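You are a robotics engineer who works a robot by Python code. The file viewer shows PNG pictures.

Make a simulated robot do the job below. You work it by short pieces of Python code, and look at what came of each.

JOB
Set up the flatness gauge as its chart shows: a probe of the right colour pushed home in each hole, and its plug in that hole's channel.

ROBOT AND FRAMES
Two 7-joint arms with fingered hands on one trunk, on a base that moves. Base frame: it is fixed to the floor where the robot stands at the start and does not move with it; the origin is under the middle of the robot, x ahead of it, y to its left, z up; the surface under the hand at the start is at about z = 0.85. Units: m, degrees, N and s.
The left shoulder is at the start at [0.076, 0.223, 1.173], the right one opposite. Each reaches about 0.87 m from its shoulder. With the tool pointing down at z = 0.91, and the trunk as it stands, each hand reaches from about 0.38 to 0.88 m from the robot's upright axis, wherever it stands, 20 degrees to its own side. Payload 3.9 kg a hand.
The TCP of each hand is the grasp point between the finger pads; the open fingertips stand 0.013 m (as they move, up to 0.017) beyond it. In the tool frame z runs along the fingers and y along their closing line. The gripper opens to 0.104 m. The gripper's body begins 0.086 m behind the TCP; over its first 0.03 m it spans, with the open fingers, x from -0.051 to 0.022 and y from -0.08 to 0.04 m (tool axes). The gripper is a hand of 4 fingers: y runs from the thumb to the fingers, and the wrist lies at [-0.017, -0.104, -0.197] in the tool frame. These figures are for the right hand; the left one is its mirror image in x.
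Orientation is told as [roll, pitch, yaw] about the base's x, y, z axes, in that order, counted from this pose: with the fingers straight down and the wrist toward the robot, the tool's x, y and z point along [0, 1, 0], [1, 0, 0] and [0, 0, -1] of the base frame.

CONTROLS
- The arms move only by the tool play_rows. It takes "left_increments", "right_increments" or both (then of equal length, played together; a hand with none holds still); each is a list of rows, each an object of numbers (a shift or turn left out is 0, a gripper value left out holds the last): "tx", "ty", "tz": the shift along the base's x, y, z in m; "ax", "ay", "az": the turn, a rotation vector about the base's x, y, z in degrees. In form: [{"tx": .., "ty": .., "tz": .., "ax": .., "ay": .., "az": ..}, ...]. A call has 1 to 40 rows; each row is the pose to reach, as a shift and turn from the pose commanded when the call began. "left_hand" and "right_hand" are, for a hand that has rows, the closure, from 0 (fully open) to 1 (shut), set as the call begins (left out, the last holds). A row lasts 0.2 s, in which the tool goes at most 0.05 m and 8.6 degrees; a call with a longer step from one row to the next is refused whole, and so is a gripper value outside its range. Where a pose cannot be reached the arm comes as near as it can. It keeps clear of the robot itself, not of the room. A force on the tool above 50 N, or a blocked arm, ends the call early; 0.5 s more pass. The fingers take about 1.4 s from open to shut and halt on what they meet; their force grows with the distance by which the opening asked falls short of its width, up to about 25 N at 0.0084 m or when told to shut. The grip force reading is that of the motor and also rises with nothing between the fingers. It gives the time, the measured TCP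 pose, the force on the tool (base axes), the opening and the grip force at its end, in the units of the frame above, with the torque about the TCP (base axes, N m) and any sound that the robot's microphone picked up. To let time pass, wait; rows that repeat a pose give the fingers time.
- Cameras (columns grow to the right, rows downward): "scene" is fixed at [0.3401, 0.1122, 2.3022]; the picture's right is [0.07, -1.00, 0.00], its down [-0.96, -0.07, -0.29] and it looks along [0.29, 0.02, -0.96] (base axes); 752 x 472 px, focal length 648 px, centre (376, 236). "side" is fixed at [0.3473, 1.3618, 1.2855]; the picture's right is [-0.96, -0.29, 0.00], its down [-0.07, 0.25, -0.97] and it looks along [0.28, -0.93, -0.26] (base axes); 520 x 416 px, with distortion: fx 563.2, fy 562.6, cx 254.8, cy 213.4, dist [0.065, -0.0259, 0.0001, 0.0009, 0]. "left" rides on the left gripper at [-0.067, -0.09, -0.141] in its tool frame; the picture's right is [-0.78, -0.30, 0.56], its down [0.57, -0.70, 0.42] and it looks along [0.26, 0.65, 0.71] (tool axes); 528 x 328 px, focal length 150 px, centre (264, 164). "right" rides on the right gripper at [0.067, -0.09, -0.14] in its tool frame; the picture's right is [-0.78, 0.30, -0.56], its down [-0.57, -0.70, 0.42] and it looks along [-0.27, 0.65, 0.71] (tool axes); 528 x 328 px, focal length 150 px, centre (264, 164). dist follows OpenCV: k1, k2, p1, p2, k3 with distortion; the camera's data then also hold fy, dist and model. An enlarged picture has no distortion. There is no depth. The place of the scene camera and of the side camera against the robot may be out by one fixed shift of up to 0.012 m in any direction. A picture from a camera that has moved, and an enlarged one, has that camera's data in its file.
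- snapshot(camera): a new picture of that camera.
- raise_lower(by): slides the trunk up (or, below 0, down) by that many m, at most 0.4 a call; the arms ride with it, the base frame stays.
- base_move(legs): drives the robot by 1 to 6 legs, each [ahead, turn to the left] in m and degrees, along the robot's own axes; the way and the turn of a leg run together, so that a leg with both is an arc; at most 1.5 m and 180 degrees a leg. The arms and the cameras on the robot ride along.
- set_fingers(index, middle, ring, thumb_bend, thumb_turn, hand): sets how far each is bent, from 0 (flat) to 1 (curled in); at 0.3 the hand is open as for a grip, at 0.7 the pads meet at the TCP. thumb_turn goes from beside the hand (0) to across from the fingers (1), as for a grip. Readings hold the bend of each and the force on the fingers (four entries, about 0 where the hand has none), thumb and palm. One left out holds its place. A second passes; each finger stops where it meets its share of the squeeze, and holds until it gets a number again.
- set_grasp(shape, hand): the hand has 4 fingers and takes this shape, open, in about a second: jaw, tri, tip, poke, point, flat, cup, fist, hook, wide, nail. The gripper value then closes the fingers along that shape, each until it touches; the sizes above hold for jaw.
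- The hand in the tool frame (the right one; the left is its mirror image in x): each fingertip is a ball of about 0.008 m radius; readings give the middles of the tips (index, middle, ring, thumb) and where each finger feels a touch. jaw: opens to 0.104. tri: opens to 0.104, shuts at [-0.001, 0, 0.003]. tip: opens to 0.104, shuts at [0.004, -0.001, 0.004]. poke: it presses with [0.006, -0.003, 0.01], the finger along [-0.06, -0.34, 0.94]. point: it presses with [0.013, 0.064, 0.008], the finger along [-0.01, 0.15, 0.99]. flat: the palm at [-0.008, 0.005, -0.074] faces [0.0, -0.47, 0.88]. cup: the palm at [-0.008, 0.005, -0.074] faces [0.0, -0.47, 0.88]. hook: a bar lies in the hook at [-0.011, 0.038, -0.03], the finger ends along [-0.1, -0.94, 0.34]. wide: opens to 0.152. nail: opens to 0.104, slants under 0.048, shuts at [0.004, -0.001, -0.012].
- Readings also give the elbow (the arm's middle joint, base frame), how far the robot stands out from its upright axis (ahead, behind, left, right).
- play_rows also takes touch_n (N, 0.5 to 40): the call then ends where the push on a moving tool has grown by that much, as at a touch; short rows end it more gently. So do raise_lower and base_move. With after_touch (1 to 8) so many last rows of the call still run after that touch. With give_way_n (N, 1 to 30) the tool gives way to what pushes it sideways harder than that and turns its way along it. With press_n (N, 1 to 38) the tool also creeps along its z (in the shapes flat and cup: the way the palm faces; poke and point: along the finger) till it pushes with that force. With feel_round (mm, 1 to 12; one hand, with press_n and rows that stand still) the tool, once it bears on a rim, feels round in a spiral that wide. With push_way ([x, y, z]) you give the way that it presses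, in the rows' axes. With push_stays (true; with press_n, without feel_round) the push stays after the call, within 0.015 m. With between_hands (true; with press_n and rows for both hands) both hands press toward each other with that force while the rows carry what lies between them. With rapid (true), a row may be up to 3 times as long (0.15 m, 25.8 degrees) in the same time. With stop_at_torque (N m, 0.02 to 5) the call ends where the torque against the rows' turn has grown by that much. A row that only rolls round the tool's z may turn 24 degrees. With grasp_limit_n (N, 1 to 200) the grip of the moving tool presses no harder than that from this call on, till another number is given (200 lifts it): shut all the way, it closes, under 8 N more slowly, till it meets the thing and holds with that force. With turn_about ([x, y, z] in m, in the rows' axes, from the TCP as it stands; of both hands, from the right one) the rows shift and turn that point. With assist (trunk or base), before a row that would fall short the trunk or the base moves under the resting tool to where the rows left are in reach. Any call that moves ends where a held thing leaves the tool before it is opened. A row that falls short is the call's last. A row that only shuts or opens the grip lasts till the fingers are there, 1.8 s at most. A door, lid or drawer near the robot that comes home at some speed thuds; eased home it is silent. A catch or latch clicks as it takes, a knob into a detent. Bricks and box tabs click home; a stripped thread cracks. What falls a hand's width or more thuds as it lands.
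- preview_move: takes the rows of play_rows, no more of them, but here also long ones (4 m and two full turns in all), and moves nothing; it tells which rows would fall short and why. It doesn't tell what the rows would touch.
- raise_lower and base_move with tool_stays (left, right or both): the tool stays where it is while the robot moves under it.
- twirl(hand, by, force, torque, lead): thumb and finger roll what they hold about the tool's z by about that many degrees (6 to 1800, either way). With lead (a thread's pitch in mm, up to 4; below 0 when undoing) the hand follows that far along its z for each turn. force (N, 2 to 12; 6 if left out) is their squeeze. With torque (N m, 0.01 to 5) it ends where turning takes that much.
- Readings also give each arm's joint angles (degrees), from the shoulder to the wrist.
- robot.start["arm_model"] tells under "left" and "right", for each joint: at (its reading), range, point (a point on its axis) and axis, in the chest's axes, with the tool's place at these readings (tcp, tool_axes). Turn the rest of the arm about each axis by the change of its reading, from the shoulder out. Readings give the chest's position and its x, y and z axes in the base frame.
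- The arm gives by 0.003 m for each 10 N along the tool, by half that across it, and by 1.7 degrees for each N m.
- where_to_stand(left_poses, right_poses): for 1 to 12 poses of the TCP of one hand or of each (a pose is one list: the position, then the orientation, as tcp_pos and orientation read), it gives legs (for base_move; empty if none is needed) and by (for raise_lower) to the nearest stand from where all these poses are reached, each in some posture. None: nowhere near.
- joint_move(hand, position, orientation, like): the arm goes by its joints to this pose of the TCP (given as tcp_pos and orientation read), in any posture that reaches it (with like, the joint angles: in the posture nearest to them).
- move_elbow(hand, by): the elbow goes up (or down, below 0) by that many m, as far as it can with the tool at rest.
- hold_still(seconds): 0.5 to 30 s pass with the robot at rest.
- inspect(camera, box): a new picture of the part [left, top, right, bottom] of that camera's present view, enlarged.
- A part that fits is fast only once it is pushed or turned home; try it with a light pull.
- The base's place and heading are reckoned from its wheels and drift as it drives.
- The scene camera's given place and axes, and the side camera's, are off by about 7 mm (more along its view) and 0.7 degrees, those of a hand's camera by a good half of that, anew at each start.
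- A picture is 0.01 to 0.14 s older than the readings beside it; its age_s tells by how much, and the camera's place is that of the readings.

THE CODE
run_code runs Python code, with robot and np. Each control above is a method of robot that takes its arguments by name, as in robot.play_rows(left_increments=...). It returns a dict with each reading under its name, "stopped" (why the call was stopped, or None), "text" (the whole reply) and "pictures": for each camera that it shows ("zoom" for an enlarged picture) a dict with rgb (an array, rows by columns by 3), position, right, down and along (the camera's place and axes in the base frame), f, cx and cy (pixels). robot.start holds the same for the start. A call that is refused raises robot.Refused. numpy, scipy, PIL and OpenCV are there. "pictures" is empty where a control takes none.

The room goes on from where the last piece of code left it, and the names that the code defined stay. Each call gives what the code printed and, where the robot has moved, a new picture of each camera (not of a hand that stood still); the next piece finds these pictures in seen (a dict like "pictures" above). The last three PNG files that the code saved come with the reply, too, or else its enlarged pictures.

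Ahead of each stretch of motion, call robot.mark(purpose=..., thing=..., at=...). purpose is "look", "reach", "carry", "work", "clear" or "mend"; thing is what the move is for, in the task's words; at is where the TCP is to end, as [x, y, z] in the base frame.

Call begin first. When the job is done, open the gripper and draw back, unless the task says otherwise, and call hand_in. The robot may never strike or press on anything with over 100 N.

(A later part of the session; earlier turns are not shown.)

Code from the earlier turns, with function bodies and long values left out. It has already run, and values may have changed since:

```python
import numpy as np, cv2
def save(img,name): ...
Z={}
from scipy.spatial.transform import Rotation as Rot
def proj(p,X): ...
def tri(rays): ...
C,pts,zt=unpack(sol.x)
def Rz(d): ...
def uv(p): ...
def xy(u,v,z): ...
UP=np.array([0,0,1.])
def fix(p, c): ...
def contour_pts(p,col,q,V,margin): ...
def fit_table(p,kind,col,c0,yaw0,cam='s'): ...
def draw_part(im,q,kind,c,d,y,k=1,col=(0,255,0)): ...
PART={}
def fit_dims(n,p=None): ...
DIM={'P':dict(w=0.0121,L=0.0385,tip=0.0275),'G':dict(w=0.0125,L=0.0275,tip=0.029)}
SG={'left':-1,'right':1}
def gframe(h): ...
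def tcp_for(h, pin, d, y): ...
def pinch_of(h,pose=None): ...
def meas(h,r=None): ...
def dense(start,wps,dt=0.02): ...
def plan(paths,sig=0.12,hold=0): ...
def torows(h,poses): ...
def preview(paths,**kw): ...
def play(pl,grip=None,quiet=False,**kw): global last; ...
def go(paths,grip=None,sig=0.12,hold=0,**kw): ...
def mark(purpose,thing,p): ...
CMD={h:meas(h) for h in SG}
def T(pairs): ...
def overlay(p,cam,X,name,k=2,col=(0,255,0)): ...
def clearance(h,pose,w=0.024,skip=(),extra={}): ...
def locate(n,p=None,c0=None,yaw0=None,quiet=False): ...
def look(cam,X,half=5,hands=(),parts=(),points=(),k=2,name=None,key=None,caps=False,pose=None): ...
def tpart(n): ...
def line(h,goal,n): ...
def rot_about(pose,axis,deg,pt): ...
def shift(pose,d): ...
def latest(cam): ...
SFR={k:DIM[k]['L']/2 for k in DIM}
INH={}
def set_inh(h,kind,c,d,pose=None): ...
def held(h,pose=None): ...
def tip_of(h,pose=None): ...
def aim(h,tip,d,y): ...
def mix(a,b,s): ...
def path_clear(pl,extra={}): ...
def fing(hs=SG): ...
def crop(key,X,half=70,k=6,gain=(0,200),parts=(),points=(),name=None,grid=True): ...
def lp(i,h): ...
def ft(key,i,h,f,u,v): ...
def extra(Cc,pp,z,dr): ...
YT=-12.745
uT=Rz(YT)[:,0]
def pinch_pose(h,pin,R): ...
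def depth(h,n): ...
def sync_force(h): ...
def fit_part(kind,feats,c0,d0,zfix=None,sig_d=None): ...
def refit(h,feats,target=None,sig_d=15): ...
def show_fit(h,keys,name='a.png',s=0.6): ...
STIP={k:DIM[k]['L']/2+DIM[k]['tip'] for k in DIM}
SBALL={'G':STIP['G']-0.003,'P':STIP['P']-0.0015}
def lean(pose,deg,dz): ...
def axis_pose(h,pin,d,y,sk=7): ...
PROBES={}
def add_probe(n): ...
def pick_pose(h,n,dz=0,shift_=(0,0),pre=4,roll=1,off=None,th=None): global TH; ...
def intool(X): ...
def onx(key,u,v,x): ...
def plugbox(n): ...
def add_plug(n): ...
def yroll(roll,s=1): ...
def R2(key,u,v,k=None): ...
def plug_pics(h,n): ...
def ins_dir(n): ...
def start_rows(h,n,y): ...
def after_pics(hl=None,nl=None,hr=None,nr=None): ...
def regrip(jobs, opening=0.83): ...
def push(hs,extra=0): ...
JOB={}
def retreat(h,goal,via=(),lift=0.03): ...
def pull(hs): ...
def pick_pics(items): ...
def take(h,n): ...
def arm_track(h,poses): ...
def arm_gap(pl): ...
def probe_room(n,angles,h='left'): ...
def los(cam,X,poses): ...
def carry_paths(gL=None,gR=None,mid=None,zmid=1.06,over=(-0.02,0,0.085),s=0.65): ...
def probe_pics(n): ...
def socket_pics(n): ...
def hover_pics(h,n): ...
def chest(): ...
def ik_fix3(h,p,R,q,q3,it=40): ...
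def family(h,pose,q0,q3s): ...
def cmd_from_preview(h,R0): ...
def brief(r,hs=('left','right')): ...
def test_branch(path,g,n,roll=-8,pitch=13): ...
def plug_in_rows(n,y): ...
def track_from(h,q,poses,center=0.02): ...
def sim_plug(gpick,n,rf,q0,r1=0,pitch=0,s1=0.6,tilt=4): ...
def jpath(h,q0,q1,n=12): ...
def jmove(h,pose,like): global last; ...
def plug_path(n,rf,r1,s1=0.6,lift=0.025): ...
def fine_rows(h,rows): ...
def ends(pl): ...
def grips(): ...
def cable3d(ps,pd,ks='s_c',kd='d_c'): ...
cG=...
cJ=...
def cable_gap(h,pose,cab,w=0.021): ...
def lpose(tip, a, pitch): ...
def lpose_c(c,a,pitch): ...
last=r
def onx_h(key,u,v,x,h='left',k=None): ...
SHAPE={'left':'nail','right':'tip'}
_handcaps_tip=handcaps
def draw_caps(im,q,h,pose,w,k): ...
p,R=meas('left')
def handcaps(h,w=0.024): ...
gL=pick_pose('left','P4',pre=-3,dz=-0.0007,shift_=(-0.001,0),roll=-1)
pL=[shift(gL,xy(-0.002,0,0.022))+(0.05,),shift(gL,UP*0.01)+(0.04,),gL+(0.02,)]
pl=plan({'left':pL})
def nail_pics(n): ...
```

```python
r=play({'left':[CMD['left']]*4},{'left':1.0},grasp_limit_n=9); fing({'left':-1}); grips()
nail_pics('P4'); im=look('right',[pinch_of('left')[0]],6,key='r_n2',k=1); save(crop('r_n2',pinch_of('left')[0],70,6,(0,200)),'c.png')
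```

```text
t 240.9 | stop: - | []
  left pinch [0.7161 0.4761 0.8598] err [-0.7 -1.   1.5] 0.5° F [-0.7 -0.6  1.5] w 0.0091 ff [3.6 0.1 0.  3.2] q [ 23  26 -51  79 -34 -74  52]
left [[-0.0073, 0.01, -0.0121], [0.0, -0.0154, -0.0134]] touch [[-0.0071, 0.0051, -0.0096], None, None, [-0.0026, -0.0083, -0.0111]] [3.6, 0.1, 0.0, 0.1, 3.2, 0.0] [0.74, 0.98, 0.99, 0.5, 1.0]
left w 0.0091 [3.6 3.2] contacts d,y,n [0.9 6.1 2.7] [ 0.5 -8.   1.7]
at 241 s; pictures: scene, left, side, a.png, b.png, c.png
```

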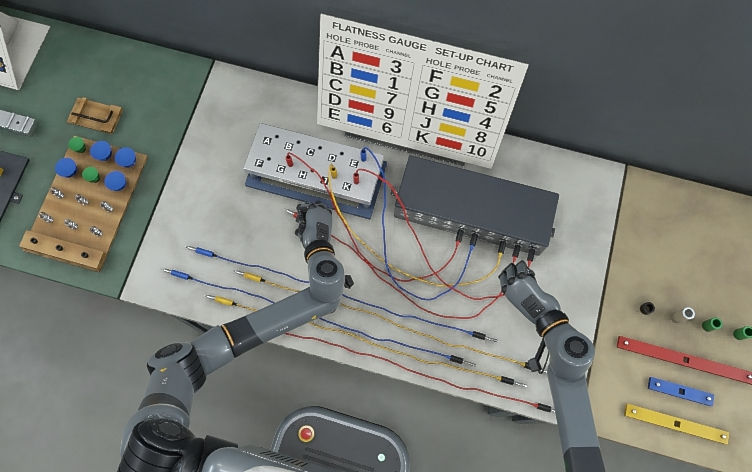

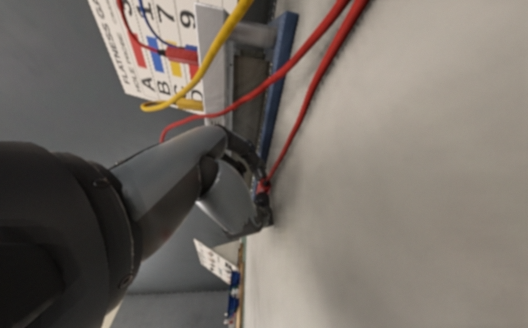

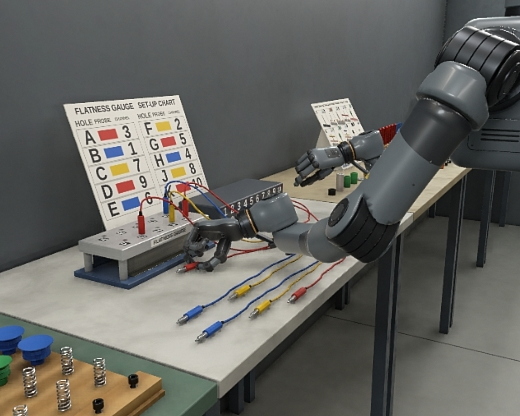

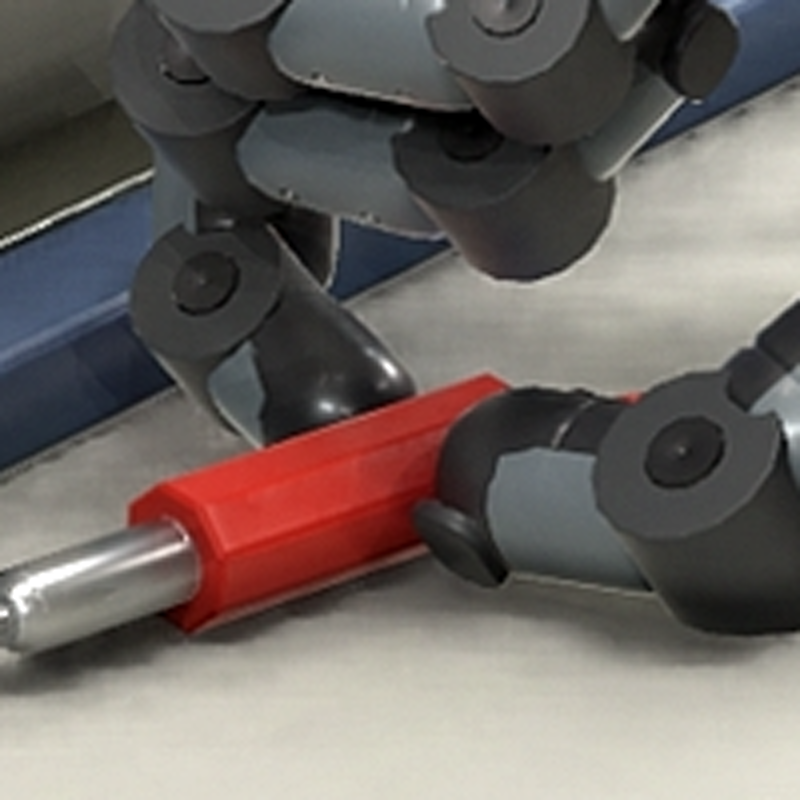

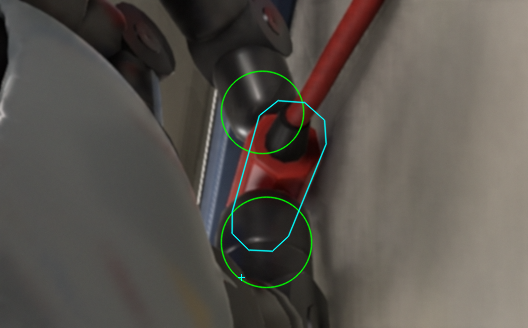

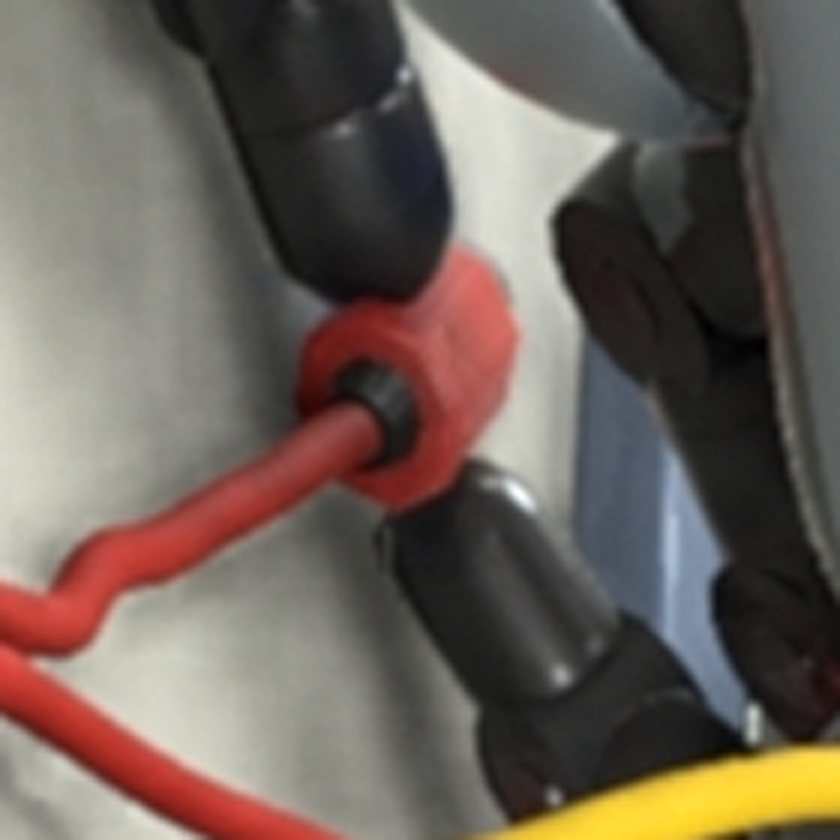

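```python
k_,c_,d_,y_=tpart('P4'); set_inh('left','P',c_+xy(-0.0015,0,0.0006),d_)
a0=CMD['left']; p0=pinch_of('left')[0]
def upright_path(u,v,a1,a_start,ztip=0.859):
    wp=[]
    for s in (0.25,0.5,0.75,1.0):
        ps=lpose(xy(0,0,ztip+0.004*np.sin(np.pi*s)),a_start+(a1-a_start)*s,90*s); o=pinch_of('left',ps)[0]
        tgt=uv(p0)[:2]+(np.array([u,v])-uv(p0)[:2])*min(1,s*1.6); ps=shift(ps,xy(tgt[0],tgt[1],o[2])-o); wp.append(ps+(0.1,28))
    return wp
a_start=PART['P4'][1]-YT-90
pL=[shift(a0,xy(-0.002,0,0.006))+(0.03,)]+upright_path(0.69,0.475,30,a_start)
pl=plan({'left':pL}); path_clear(pl,PROBES); tr=arm_gap(pl); print(min(cable_gap('left',ps,cG,0.01) for ps in pl['left']))
print([np.round(uv(tip_of('left',ps)),3).tolist() for ps in pl['left'][::2]])
mark('carry','red probe to hole D',pts['D']+UP*0.065)
r=play(pl); grips()
if not r['stopped']:
    k,c,d,y=held('left'); look('side',[c],5,key='d_h'); a=crop('d_h',c+d*0.005,130,3,(5,220),parts=[held('left')],points=[c+d*SBALL['P']])
    look('right',[c],10,key='r_h'); b=crop('r_h',c+d*0.005,130,3,(5,220),parts=[held('left')],points=[c+d*SBALL['P']]); save(np.hstack([a,b]),'a.png')
    im=look('left',[pinch_of('left')[0]],18,[],[held('left',meas('left'))],key='l_h',k=1,name='b.png'); Z['l_h']['k']=1
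```

```text
left in hand: c [ 7.9 -0.9  1.6] d(deg y,n) [-3.  -0.1]
left 22 rows; least clearance {'plate': (11, 'idx', 4), 'gbase': (5, 'idx', 0), 'under': (9, 'idx', 0), 'table': (0, 'tip_ip', 0), 'tip-table': (8, '', 0)}
axis gap between arms min 0.404 at row 0 {'left': 'err 0.0000 margin 36', 'right': 'err 0.0000 margin 52'}
(6, 'idx')
[[0.727, 0.532, 0.857], [0.723, 0.532, 0.862], [0.715, 0.531, 0.862], [0.706, 0.527, 0.862], [0.698, 0.522, 0.862], [0.691, 0.516, 0.863], [0.686, 0.508, 0.862], [0.684, 0.499, 0.862], [0.684, 0.49, 0.861], [0.687, 0.481, 0.859], [0.69, 0.474, 0.859]]
t 245.7 | stop: - | []
  left pinch [0.6897 0.4727 0.9163] err [-0.4 -2.2  1.1] 0.5° F [ 0.  -0.6 -0.3] w 0.0078 ff [3.7 0.  0.1 3.9] q [ -2  13 -14 108  -2 -55  82]
left w 0.0078 [3.7 3.9] contacts d,y,n [2.5 5.9 2. ] [-0.1 -7.6  2.1]
at 246 s; pictures: scene, left, side, a.png, b.png
```

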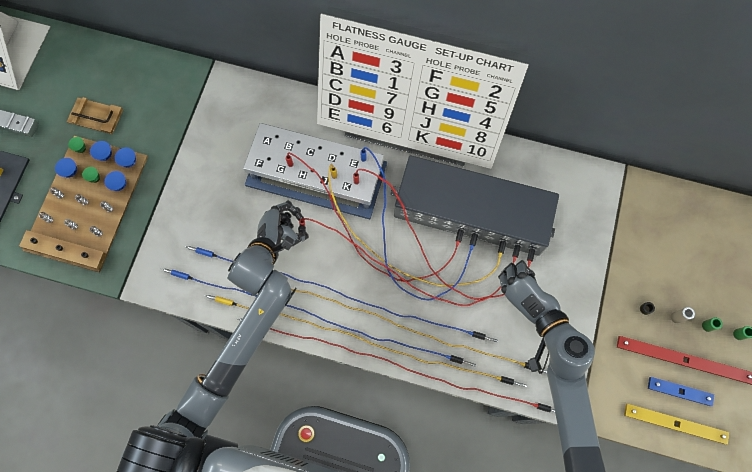

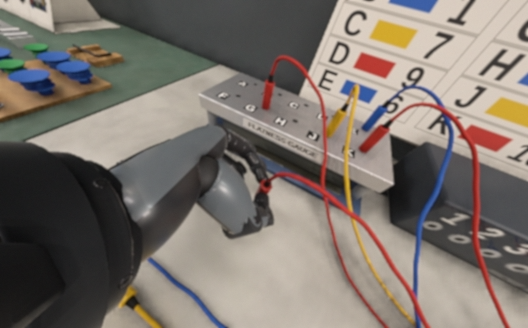

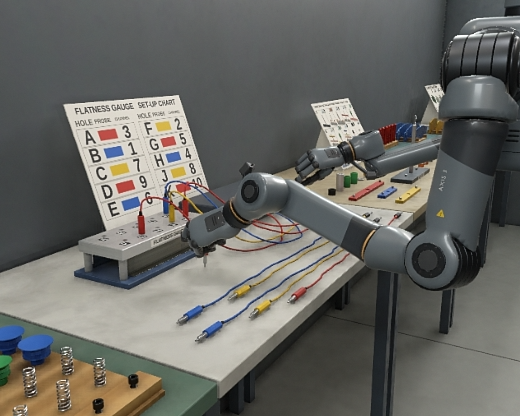

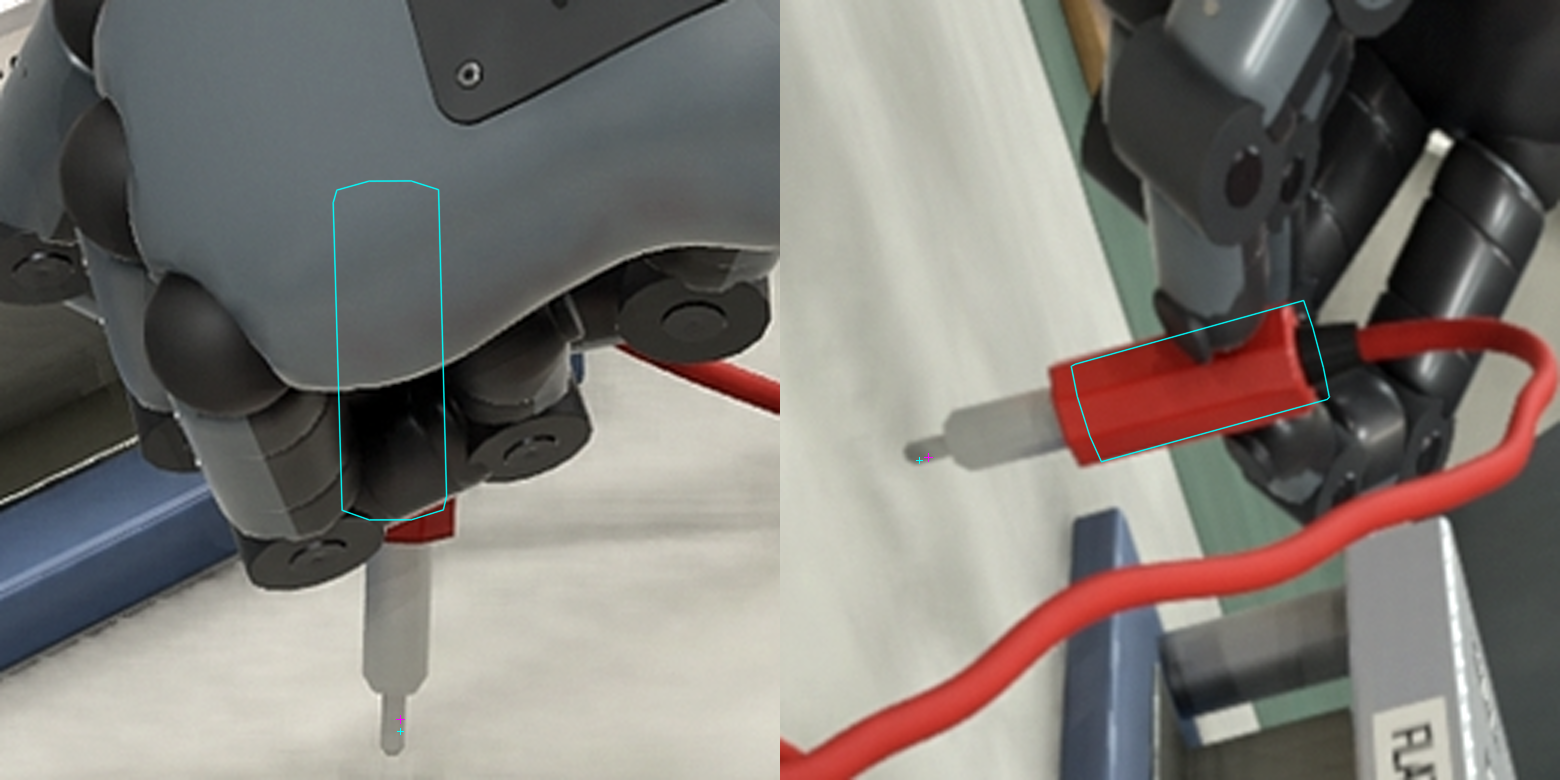

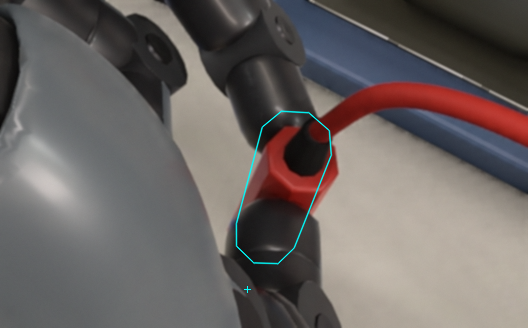

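```python
Z['d_rc']=Z['r_hc']
refit('left',[('d_hc',392,743,SBALL['P']),('d_hc',397,535,SFR['P']),('d_rc',136,452,SBALL['P']),('d_rc',290,413,SFR['P']),('r_hc',517,358,-SFR['P']),('l_h',305,160,-SFR['P'])])
yD=Rz(30)@uT; gL=aim('left',pts['D']+UP*0.008,-UP,yD)
pL=[lpose(xy(0.695,0.465,0.93),38,90)+(0.09,26),lpose(xy(0.73,0.445,1.0),45,90)+(0.11,26),lpose(xy(0.80,0.428,1.021),42,90)+(0.11,26),lpose(xy(0.858,0.429,1.008),33,90)+(0.11,26),shift(gL,UP*0.04)+(0.1,),shift(gL,UP*0.012)+(0.08,),gL+(0.04,)]
pl=plan({'left':pL}); path_clear(pl,PROBES); tr=arm_gap(pl)
print(min(cable_gap('left',ps,cG,0.01) for ps in pl['left']),min(cable_gap('left',ps,cJ,0.01) for ps in pl['left']))
print([np.round(uv(tip_of('left',ps)),3).tolist() for ps in pl['left'][::2]])
for cam in ('side','scene'):
    print(cam,[los(cam,pts['D']+UP*z,{'left':gL})['left'] for z in (0.01,0.037,0.075)])
```

```text
res mm [0.6 1.1 0.6 0.  0.2 1.2]
left in hand: c [10.7 -2.6  2.9] d(deg y,n) [ 0.3 -4.9]
dir uv [  0.4   5.8 -57. ] tip-target mm [0.69   0.4764 0.8564]
left 22 rows; least clearance {'tip-table': (9, '', 0), 'tip-plate': (8, '', 21)}
axis gap between arms min 0.465 at row 10 {'left': 'err 0.0000 margin 28', 'right': 'err 0.0000 margin 52'}
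(26, 'palm') (34, 'thumb')
[[0.69, 0.476, 0.859], [0.692, 0.472, 0.887], [0.695, 0.466, 0.921], [0.709, 0.457, 0.957], [0.728, 0.447, 0.993], [0.763, 0.437, 1.01], [0.802, 0.429, 1.019], [0.844, 0.429, 1.011], [0.866, 0.429, 0.984], [0.869, 0.429, 0.954], [0.869, 0.429, 0.939]]
side [(22, 'mr'), (-2, 'mr'), (-10, 'palm')]
scene [(-7, 'tip_ip'), (-5, 'ttip'), (10, 'ttip')]
at 246 s; pictures: none, as the robot has not moved
```

```python
print(preview({'left':pL}).split('\n')[0])
r=play(pl); grips()
def probe_pics(n,useR=True):
    t=tip_of('left'); k,c,d,y=held('left')
    look('side',[t-d*0.02],5,key='d_h'); look('scene',[t-d*0.04],5,key='s_h')
    a=crop('d_h',t-d*0.018,100,4,(10,220),points=[pts[n]]); b=crop('s_h',t-d*0.04,66,6,(10,220),points=[pts[n]])
    save(a,'a.png'); save(b,'b.png')
    im=look('left',[pinch_of('left')[0]],18,[],[held('left',meas('left'))],points=[pts[n]],key='l_h',k=1); Z['l_h']['k']=1
    if useR:
        im2=look('right',[c],10,[],[],points=[pts[n],t]+[pts[m[2:]]+UP*0.0385 for m in PROBES if m.startswith('pr')],key='r_h',k=2); Z['r_h']['k']=2
        im=np.vstack([im2,cv2.copyMakeBorder(im,0,0,0,im2.shape[1]-im.shape[1],cv2.BORDER_CONSTANT)]); print('left-camera rows start at',im2.shape[0])
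    save(im,'c.png')
if not r['stopped']: probe_pics('D')
```

```text
every row is in reach
t 250.2 | stop: - | []
  left pinch [0.8686 0.4334 0.9959] err [-0.8 -0.4 -0.9] 0.2° F [ 0.9 -0.7 -0.6] w 0.0078 ff [3.6 0.  0.1 3.7] q [ 35  15 -14  75  11 -56  88]
left w 0.0078 [3.6 3.7] contacts d,y,n [2.  3.9 3. ] [-0.4 -9.   2.3]
left-camera rows start at 656
at 250 s; pictures: scene, left, side, a.png, b.png, c.png
```

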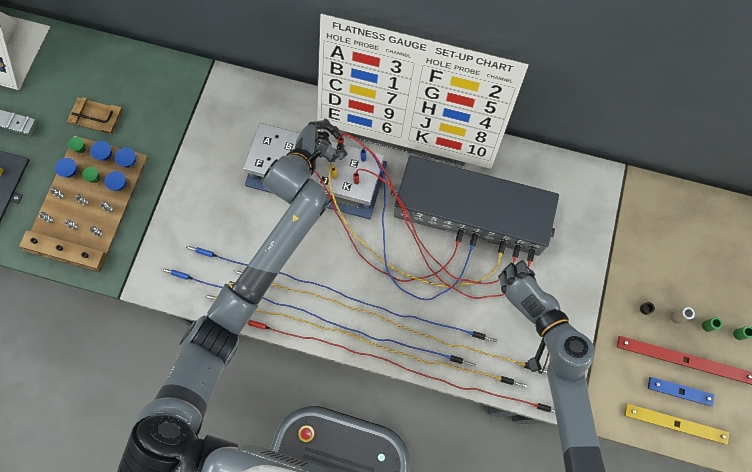

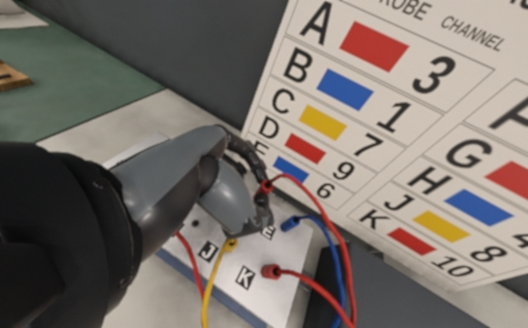

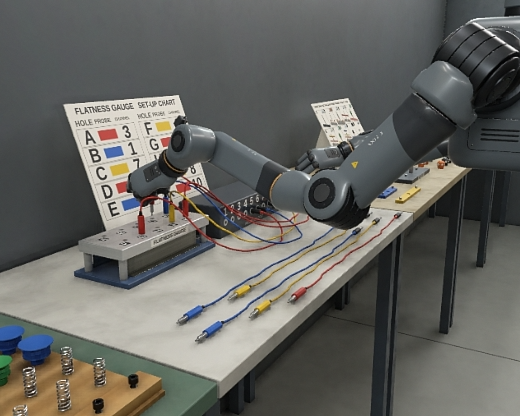

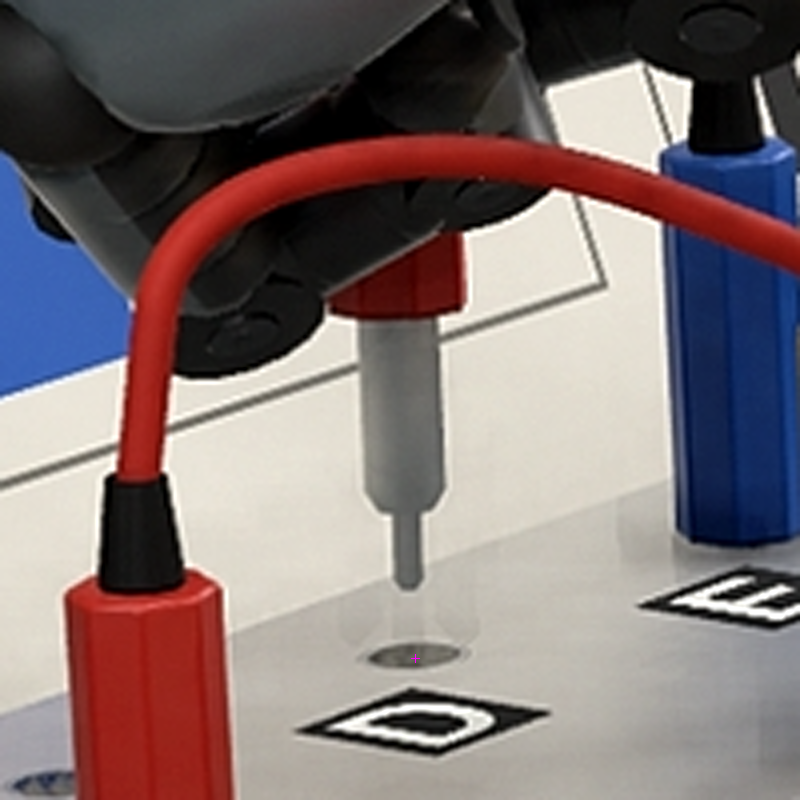

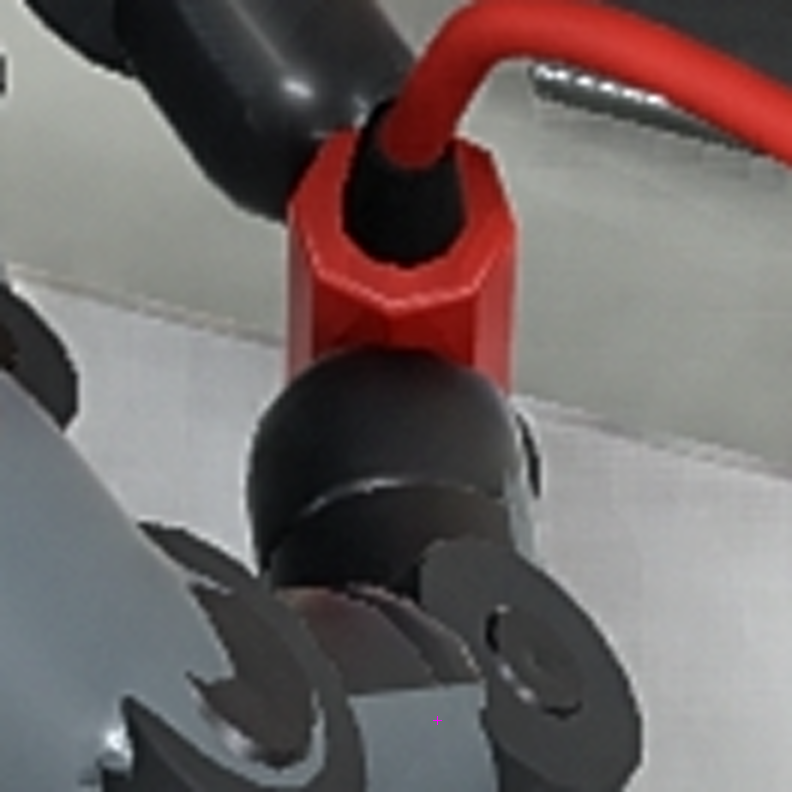

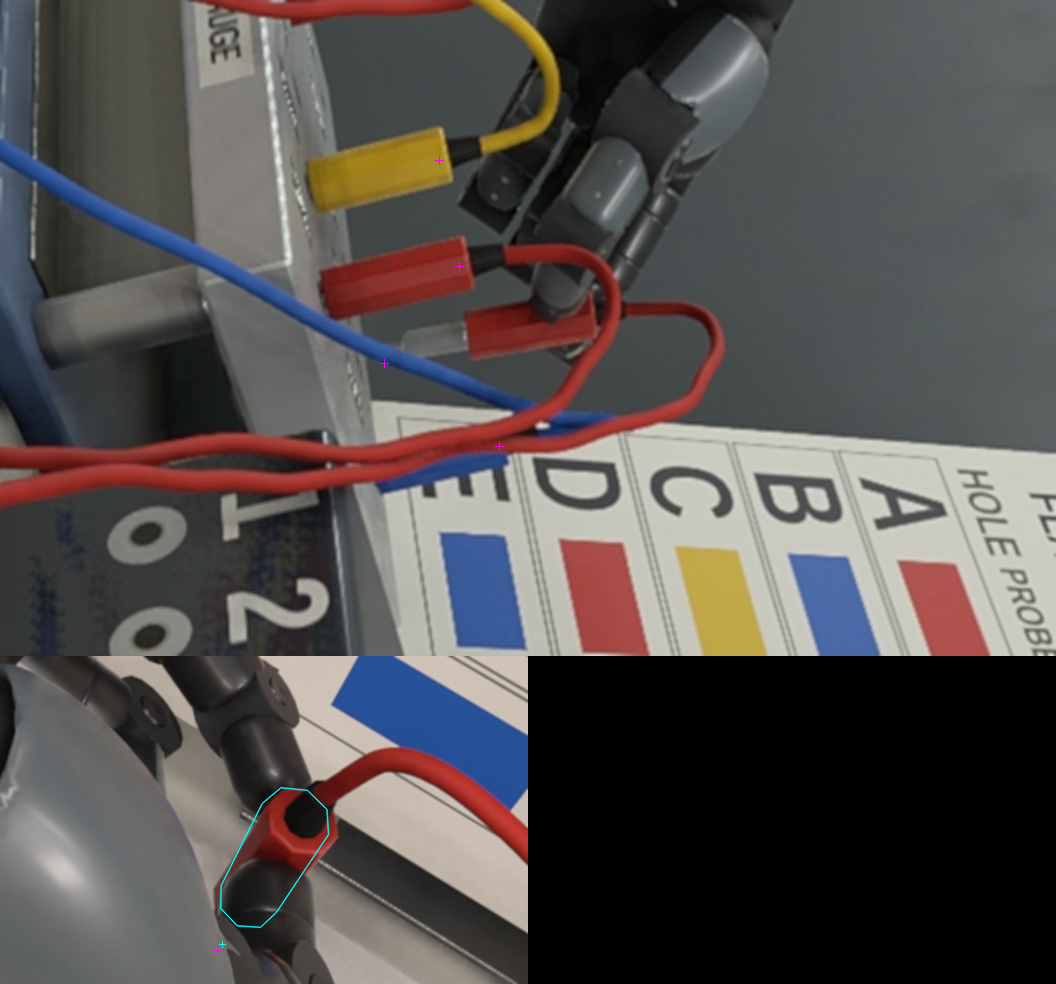

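```python
Z['d_r']=Z['r_h']
refit('left',[('d_hc',409,575,SBALL['P']),('d_hc',398,308,SFR['P']),('s_hc',402,212,-SFR['P']),('s_hc',400,380,None),('l_h',306,165,-SFR['P']),('d_r',459.5,341,SFR['P']),('d_r',401.5,351,None),('r_h',583.5,323,-SFR['P'])],'D')
rows=start_rows('left','D',yD); path_clear({'left':rows},PROBES); print(cable_gap('left',rows[-1],cJ,0.01),cable_gap('left',rows[-1],cG,0.01))
for th in (45,50,55,60):
    TH=th
    for up_ in (0.027,0.030):
        ps=axis_pose('left',pts['D']+UP*up_,-UP,yD); print(th,up_,clearance('left',ps,0.017,extra=PROBES),cable_gap('left',ps,cJ,0.017))
TH=45
```

```text
res mm [1.6 0.8 0.2 0.1 1.2 2.2 0.3 1.7]
left in hand: c [12.8 -2.5  3.1] d(deg y,n) [-0.4 -8.4]
dir uv [ -2.3   2.7 -57.2] tip-target mm [-1.6  1.9  6. ]
left 12 rows; least clearance {'prJ': (9, 'tip_ip', 9), 'tip-plate': (-12, '', 8), 'prG': (7, 'palm', 10), 'tip-under': (5, '', 10), 'plate': (15, 'mr', 10)}
(23, 'thumb') (6, 'palm')
45 0.027 {'plate': (2, 'mr'), 'prG': (13, 'palm'), 'prJ': (3, 'thumb')} (26, 'thumb')
45 0.03 {'plate': (5, 'mr'), 'prG': (13, 'palm'), 'prJ': (6, 'thumb')} (26, 'thumb')
50 0.027 {'plate': (6, 'mr'), 'prG': (17, 'palm'), 'prJ': (6, 'thumb')} (27, 'thumb')
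50 0.03 {'plate': (9, 'mr'), 'prG': (18, 'palm'), 'prJ': (8, 'thumb')} (28, 'thumb')
55 0.027 {'plate': (10, 'mr'), 'prJ': (8, 'thumb')} (29, 'thumb')
55 0.03 {'plate': (13, 'mr'), 'prJ': (10, 'thumb')} (30, 'thumb')
60 0.027 {'plate': (14, 'mr'), 'prJ': (10, 'thumb')} (31, 'thumb')
60 0.03 {'plate': (17, 'mr'), 'prJ': (12, 'thumb')} (32, 'thumb')
at 250 s; pictures: none, as the robot has not moved
```

```python
k,c0,d0,y=held('left')
S_=[('d_hc',409,575,SBALL['P']),('d_hc',398,308,SFR['P'])]
for nm,f in (('side+scene',S_+[('s_hc',402,212,-SFR['P']),('s_hc',400,380,None)]),('side+scene+left',S_+[('s_hc',402,212,-SFR['P']),('s_hc',400,380,None),('l_h',306,165,-SFR['P'])]),
             ('side+right',S_+[('d_r',459.5,341,None),('d_r',401.5,351,None),('d_r',583.5,323,None)]),('all, axis only',S_+[('s_hc',402,212,-SFR['P']),('s_hc',400,380,None),('d_r',459.5,341,None),('d_r',401.5,351,None),('d_r',583.5,323,None)])):
    c,d,e=fit_part('P',f,c0,d0,sig_d=15); print(nm,e,np.round(np.degrees(uv(d)),1),np.round(uv(c+d*STIP['P']-pts['D'])*1000,1))
# where the seated probes appear in the same right-camera picture
for n,(u_,v_),(ub,vb) in (('K',(468,262),(330,293)),('J',(447,154),(314,186))):
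    q=fix(Z['r_h'],'r'); print(n,np.round((proj(q,pts[n]+UP*0.0385)+0.5)*2-0.5-[u_,v_],1),np.round((proj(q,pts[n])+0.5)*2-0.5-[ub,vb],1))
```

```text
side+scene [0.4 0.4 0.1 0.1] [ -1.4   2.4 -57.2] [-1.1  1.6  7. ]
side+scene+left [0.4 0.4 0.1 0.1 1.1] [ -1.5   2.6 -57.2] [-1.2  1.7  7.1]
side+right [0.5 0.5 0.2 0.1 0.1] [ -2.6   3.9 -57.1] [-1.8  2.4  7.2]
all, axis only [0.5 0.4 0.5 0.1 0.1 0.  0.6] [ -2.4   3.2 -57.2] [-1.7  2.3  7.1]
K [-8.6  4.5] [-8.5  7.1]
J [-7.8  5.8] [-5.3  6.3]
at 250 s; pictures: none, as the robot has not moved
```

```python
refit('left',S_+[('s_hc',402,212,-SFR['P']),('s_hc',400,380,None),('r_h',459.5,341,None),('r_h',401.5,351,None),('r_h',583.5,323,None)],'D')
rows=start_rows('left','D',yD); path_clear({'left':rows},PROBES)
mark('work','red probe into hole D',rows[-1][0])
r=play({'left':rows},touch_n=4); grips(); after_pics('left','D')
im=look('right',[pts['D']+UP*0.035],10,key='r_h',k=1); save(crop('r_h',pts['D']+UP*0.04,110,4,(5,200)),'b.png')
```

```text
res mm [0.4 0.4 0.1 0.  0.2 0.3 1. ]
left in hand: c [11.6 -2.7  3.2] d(deg y,n) [ 0.1 -8.2]
dir uv [ -1.8   2.8 -57.2] tip-target mm [-1.4  2.   7.1]
left 12 rows; least clearance {'prJ': (9, 'thumb', 9), 'tip-plate': (-12, '', 8), 'prG': (7, 'palm', 9), 'tip-under': (5, '', 10), 'plate': (14, 'mr', 10)}
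t 253.2 | stop: stopped in row 12 (left hand): the force on the tool changed by as much as  | []
  left pinch [0.869  0.4328 0.9772] err [0. 0. 0.] 0.0° F [-0.1  0.3  2.8] w 0.0068 ff [7.5 0.  0.1 7.6] q [ 33  14 -13  73  12 -50  87]
left w 0.0068 [7.5 7.6] contacts d,y,n [4.  4.7 3.8] [ 1.2 -8.9  3. ]
at 253 s; pictures: scene, left, side, a.png, b.png
```

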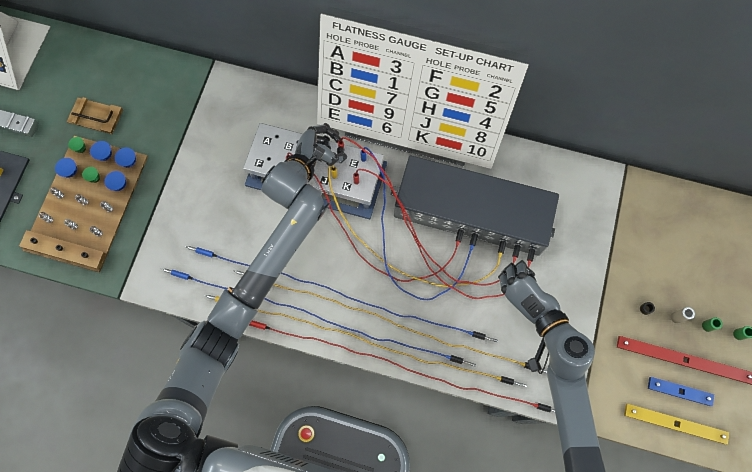

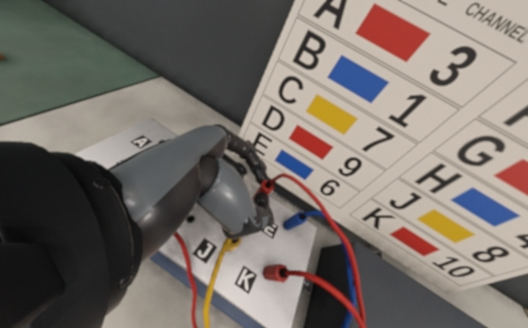

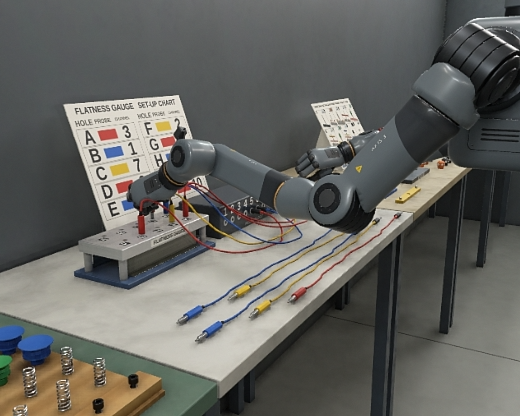

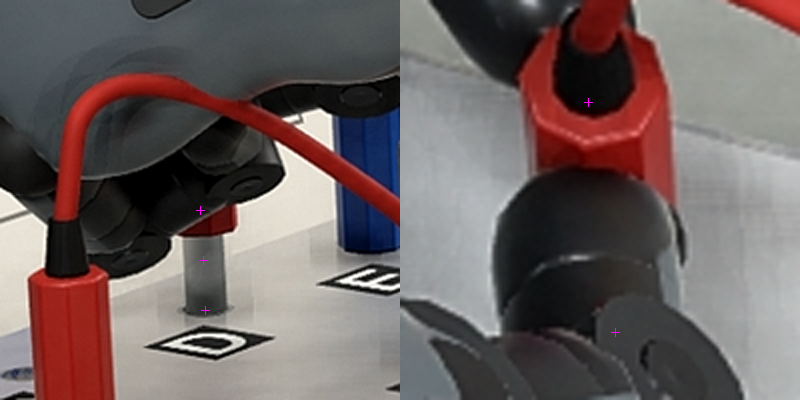

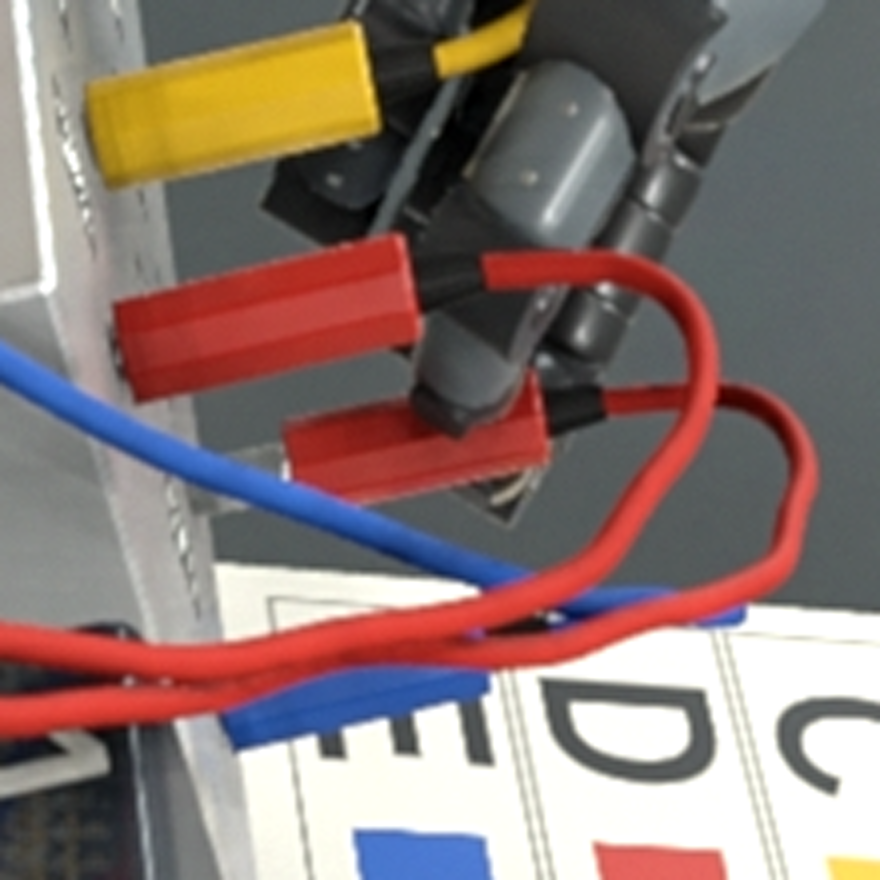

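```python
def regrip(jobs,opening=0.83):
    global TH
    G={}
    for h,(n,y,off) in jobs.items():
        d=ins_dir(n); kind=INH[h][0]; gap=-(tip_of(h)-pts[n])@d+DIM[kind]['tip']
        back=gap+(0.029 if kind=='P' else 0.021)
        TH=53 if SHAPE[h]=='nail' else 45; G[h]=axis_pose(h,pts[n]-d*back+off,d,y); TH=45
        JOB[h]=dict(n=n,d=d,gap=gap,kind=kind)
    N=max(2,max(int(np.ceil(np.degrees(Rot.from_matrix(G[h][1]@CMD[h][1].T).magnitude())/6)) for h in G))
    pl={}
    for h in G:
        o0=pinch_of(h)[0]; o1=pinch_of(h,G[h])[0]; rows=[]
        for s in np.arange(1,N+1)/N:
            ps=mix(CMD[h],G[h],s); rows.append(shift(ps,o0+(o1-o0)*s-pinch_of(h,ps)[0]))
        pl[h]=[CMD[h]]*2+rows
    for h in jobs: INH.pop(h)
    r=play(pl,{h:opening for h in pl},quiet=True)
    if r['stopped']: brief(r); return r
    return play({h:[CMD[h]]*2 for h in pl},{h:1.0 for h in pl},grasp_limit_n=16)
print('gap',(tip_of('left')-pts['D'])[2]+0.029)
r=regrip({'left':('D',yD,xy(0,0,0))}); grips(); after_pics('left','D')
im=look('right',[pts['D']+UP*0.035],10,key='r_h',k=1); save(crop('r_h',pts['D']+UP*0.04,110,4,(5,200)),'b.png')
```

```text
gap 0.016719133123513228
t 256.4 | stop: - | []
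  left pinch [0.8697 0.4303 0.9739] err [ 0.8  1.1 -2.1] 0.4° F [1.3 1.5 0.3] w 0.0097 ff [13.2  0.1  0.  10.9] q [ 43  15 -17  65  13 -66  84]
left w 0.0097 [13.2 10.9] contacts d,y,n [7.5 6.2 2.6] [-0.7 -8.5  2.2]
at 256 s; pictures: scene, left, side, a.png, b.png
```

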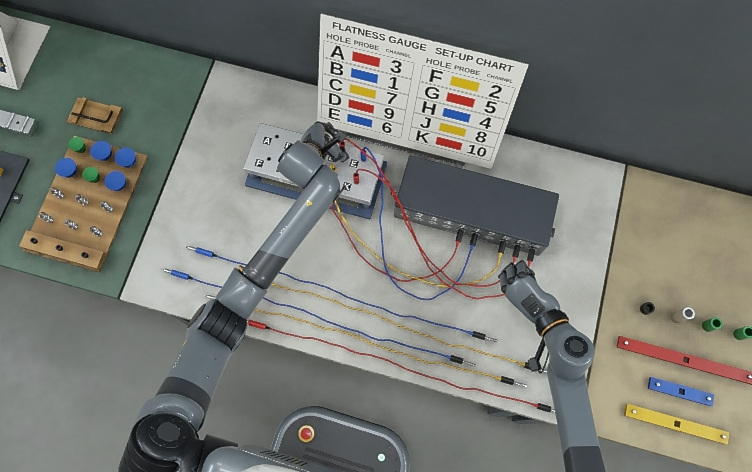

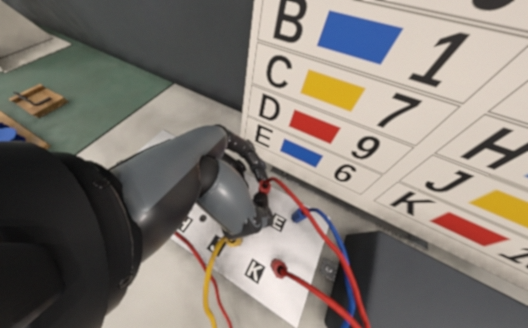

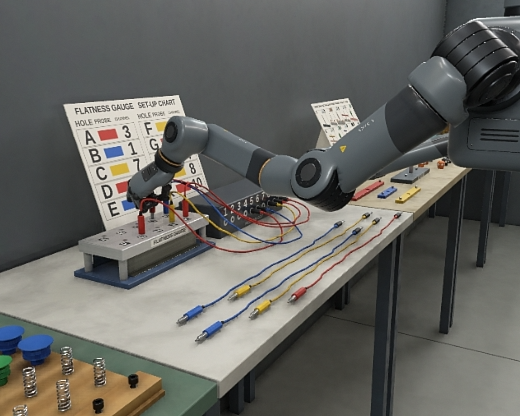

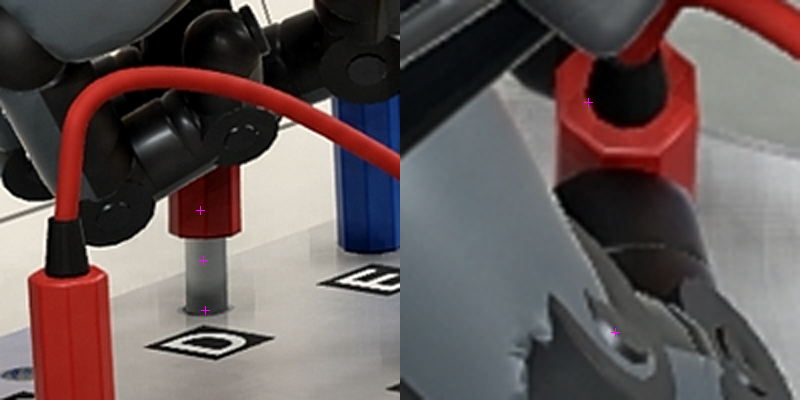

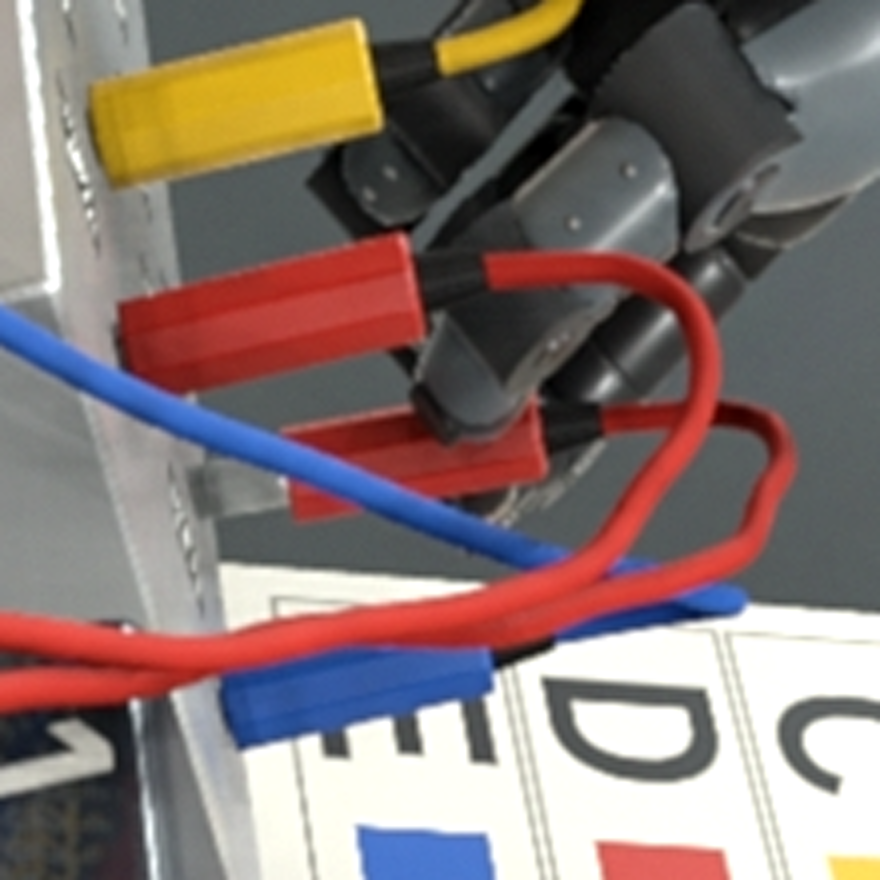

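```python
def push(hs,extra=0,side={}):
    pl={}
    for h in hs:
        J=JOB[h]; tot=J['gap']+(0.0075 if J['kind']=='P' else 0.010)+extra; J['over']=tot-J['gap']
        s=np.interp(np.arange(1,11),[0,1,7,10],[0,0.002,tot-0.005,tot]); off=side.get(h,np.zeros(3))
        pl[h]=[shift(CMD[h],J['d']*x+off*min(1,(i+1)/2)) for i,x in enumerate(list(s)+[tot]*2)]
    return play(pl,touch_n=24)
JOB['left']['gap']=0.0155
mark('work','push the red probe home in D',CMD['left'][0]-UP*0.015)
r=push(['left'],side={'left':xy(-0.0003,0.0018,0)}); grips(); after_pics('left','D')
```

```text
t 259.0 | stop: - | ['heard: snap']
  left pinch [0.8698 0.4319 0.959 ] err [1.4 0.9 6.1] 1.0° F [ 3.5  2.1 10.2] w 0.0096 ff [18.3  0.1  0.  15.2] q [ 42  14 -17  63  12 -63  84]
left w 0.0096 [18.3 15.2] contacts d,y,n [7.  6.2 2. ] [-0.8 -7.9  1.2]
at 259 s; pictures: scene, left, side, a.png
```

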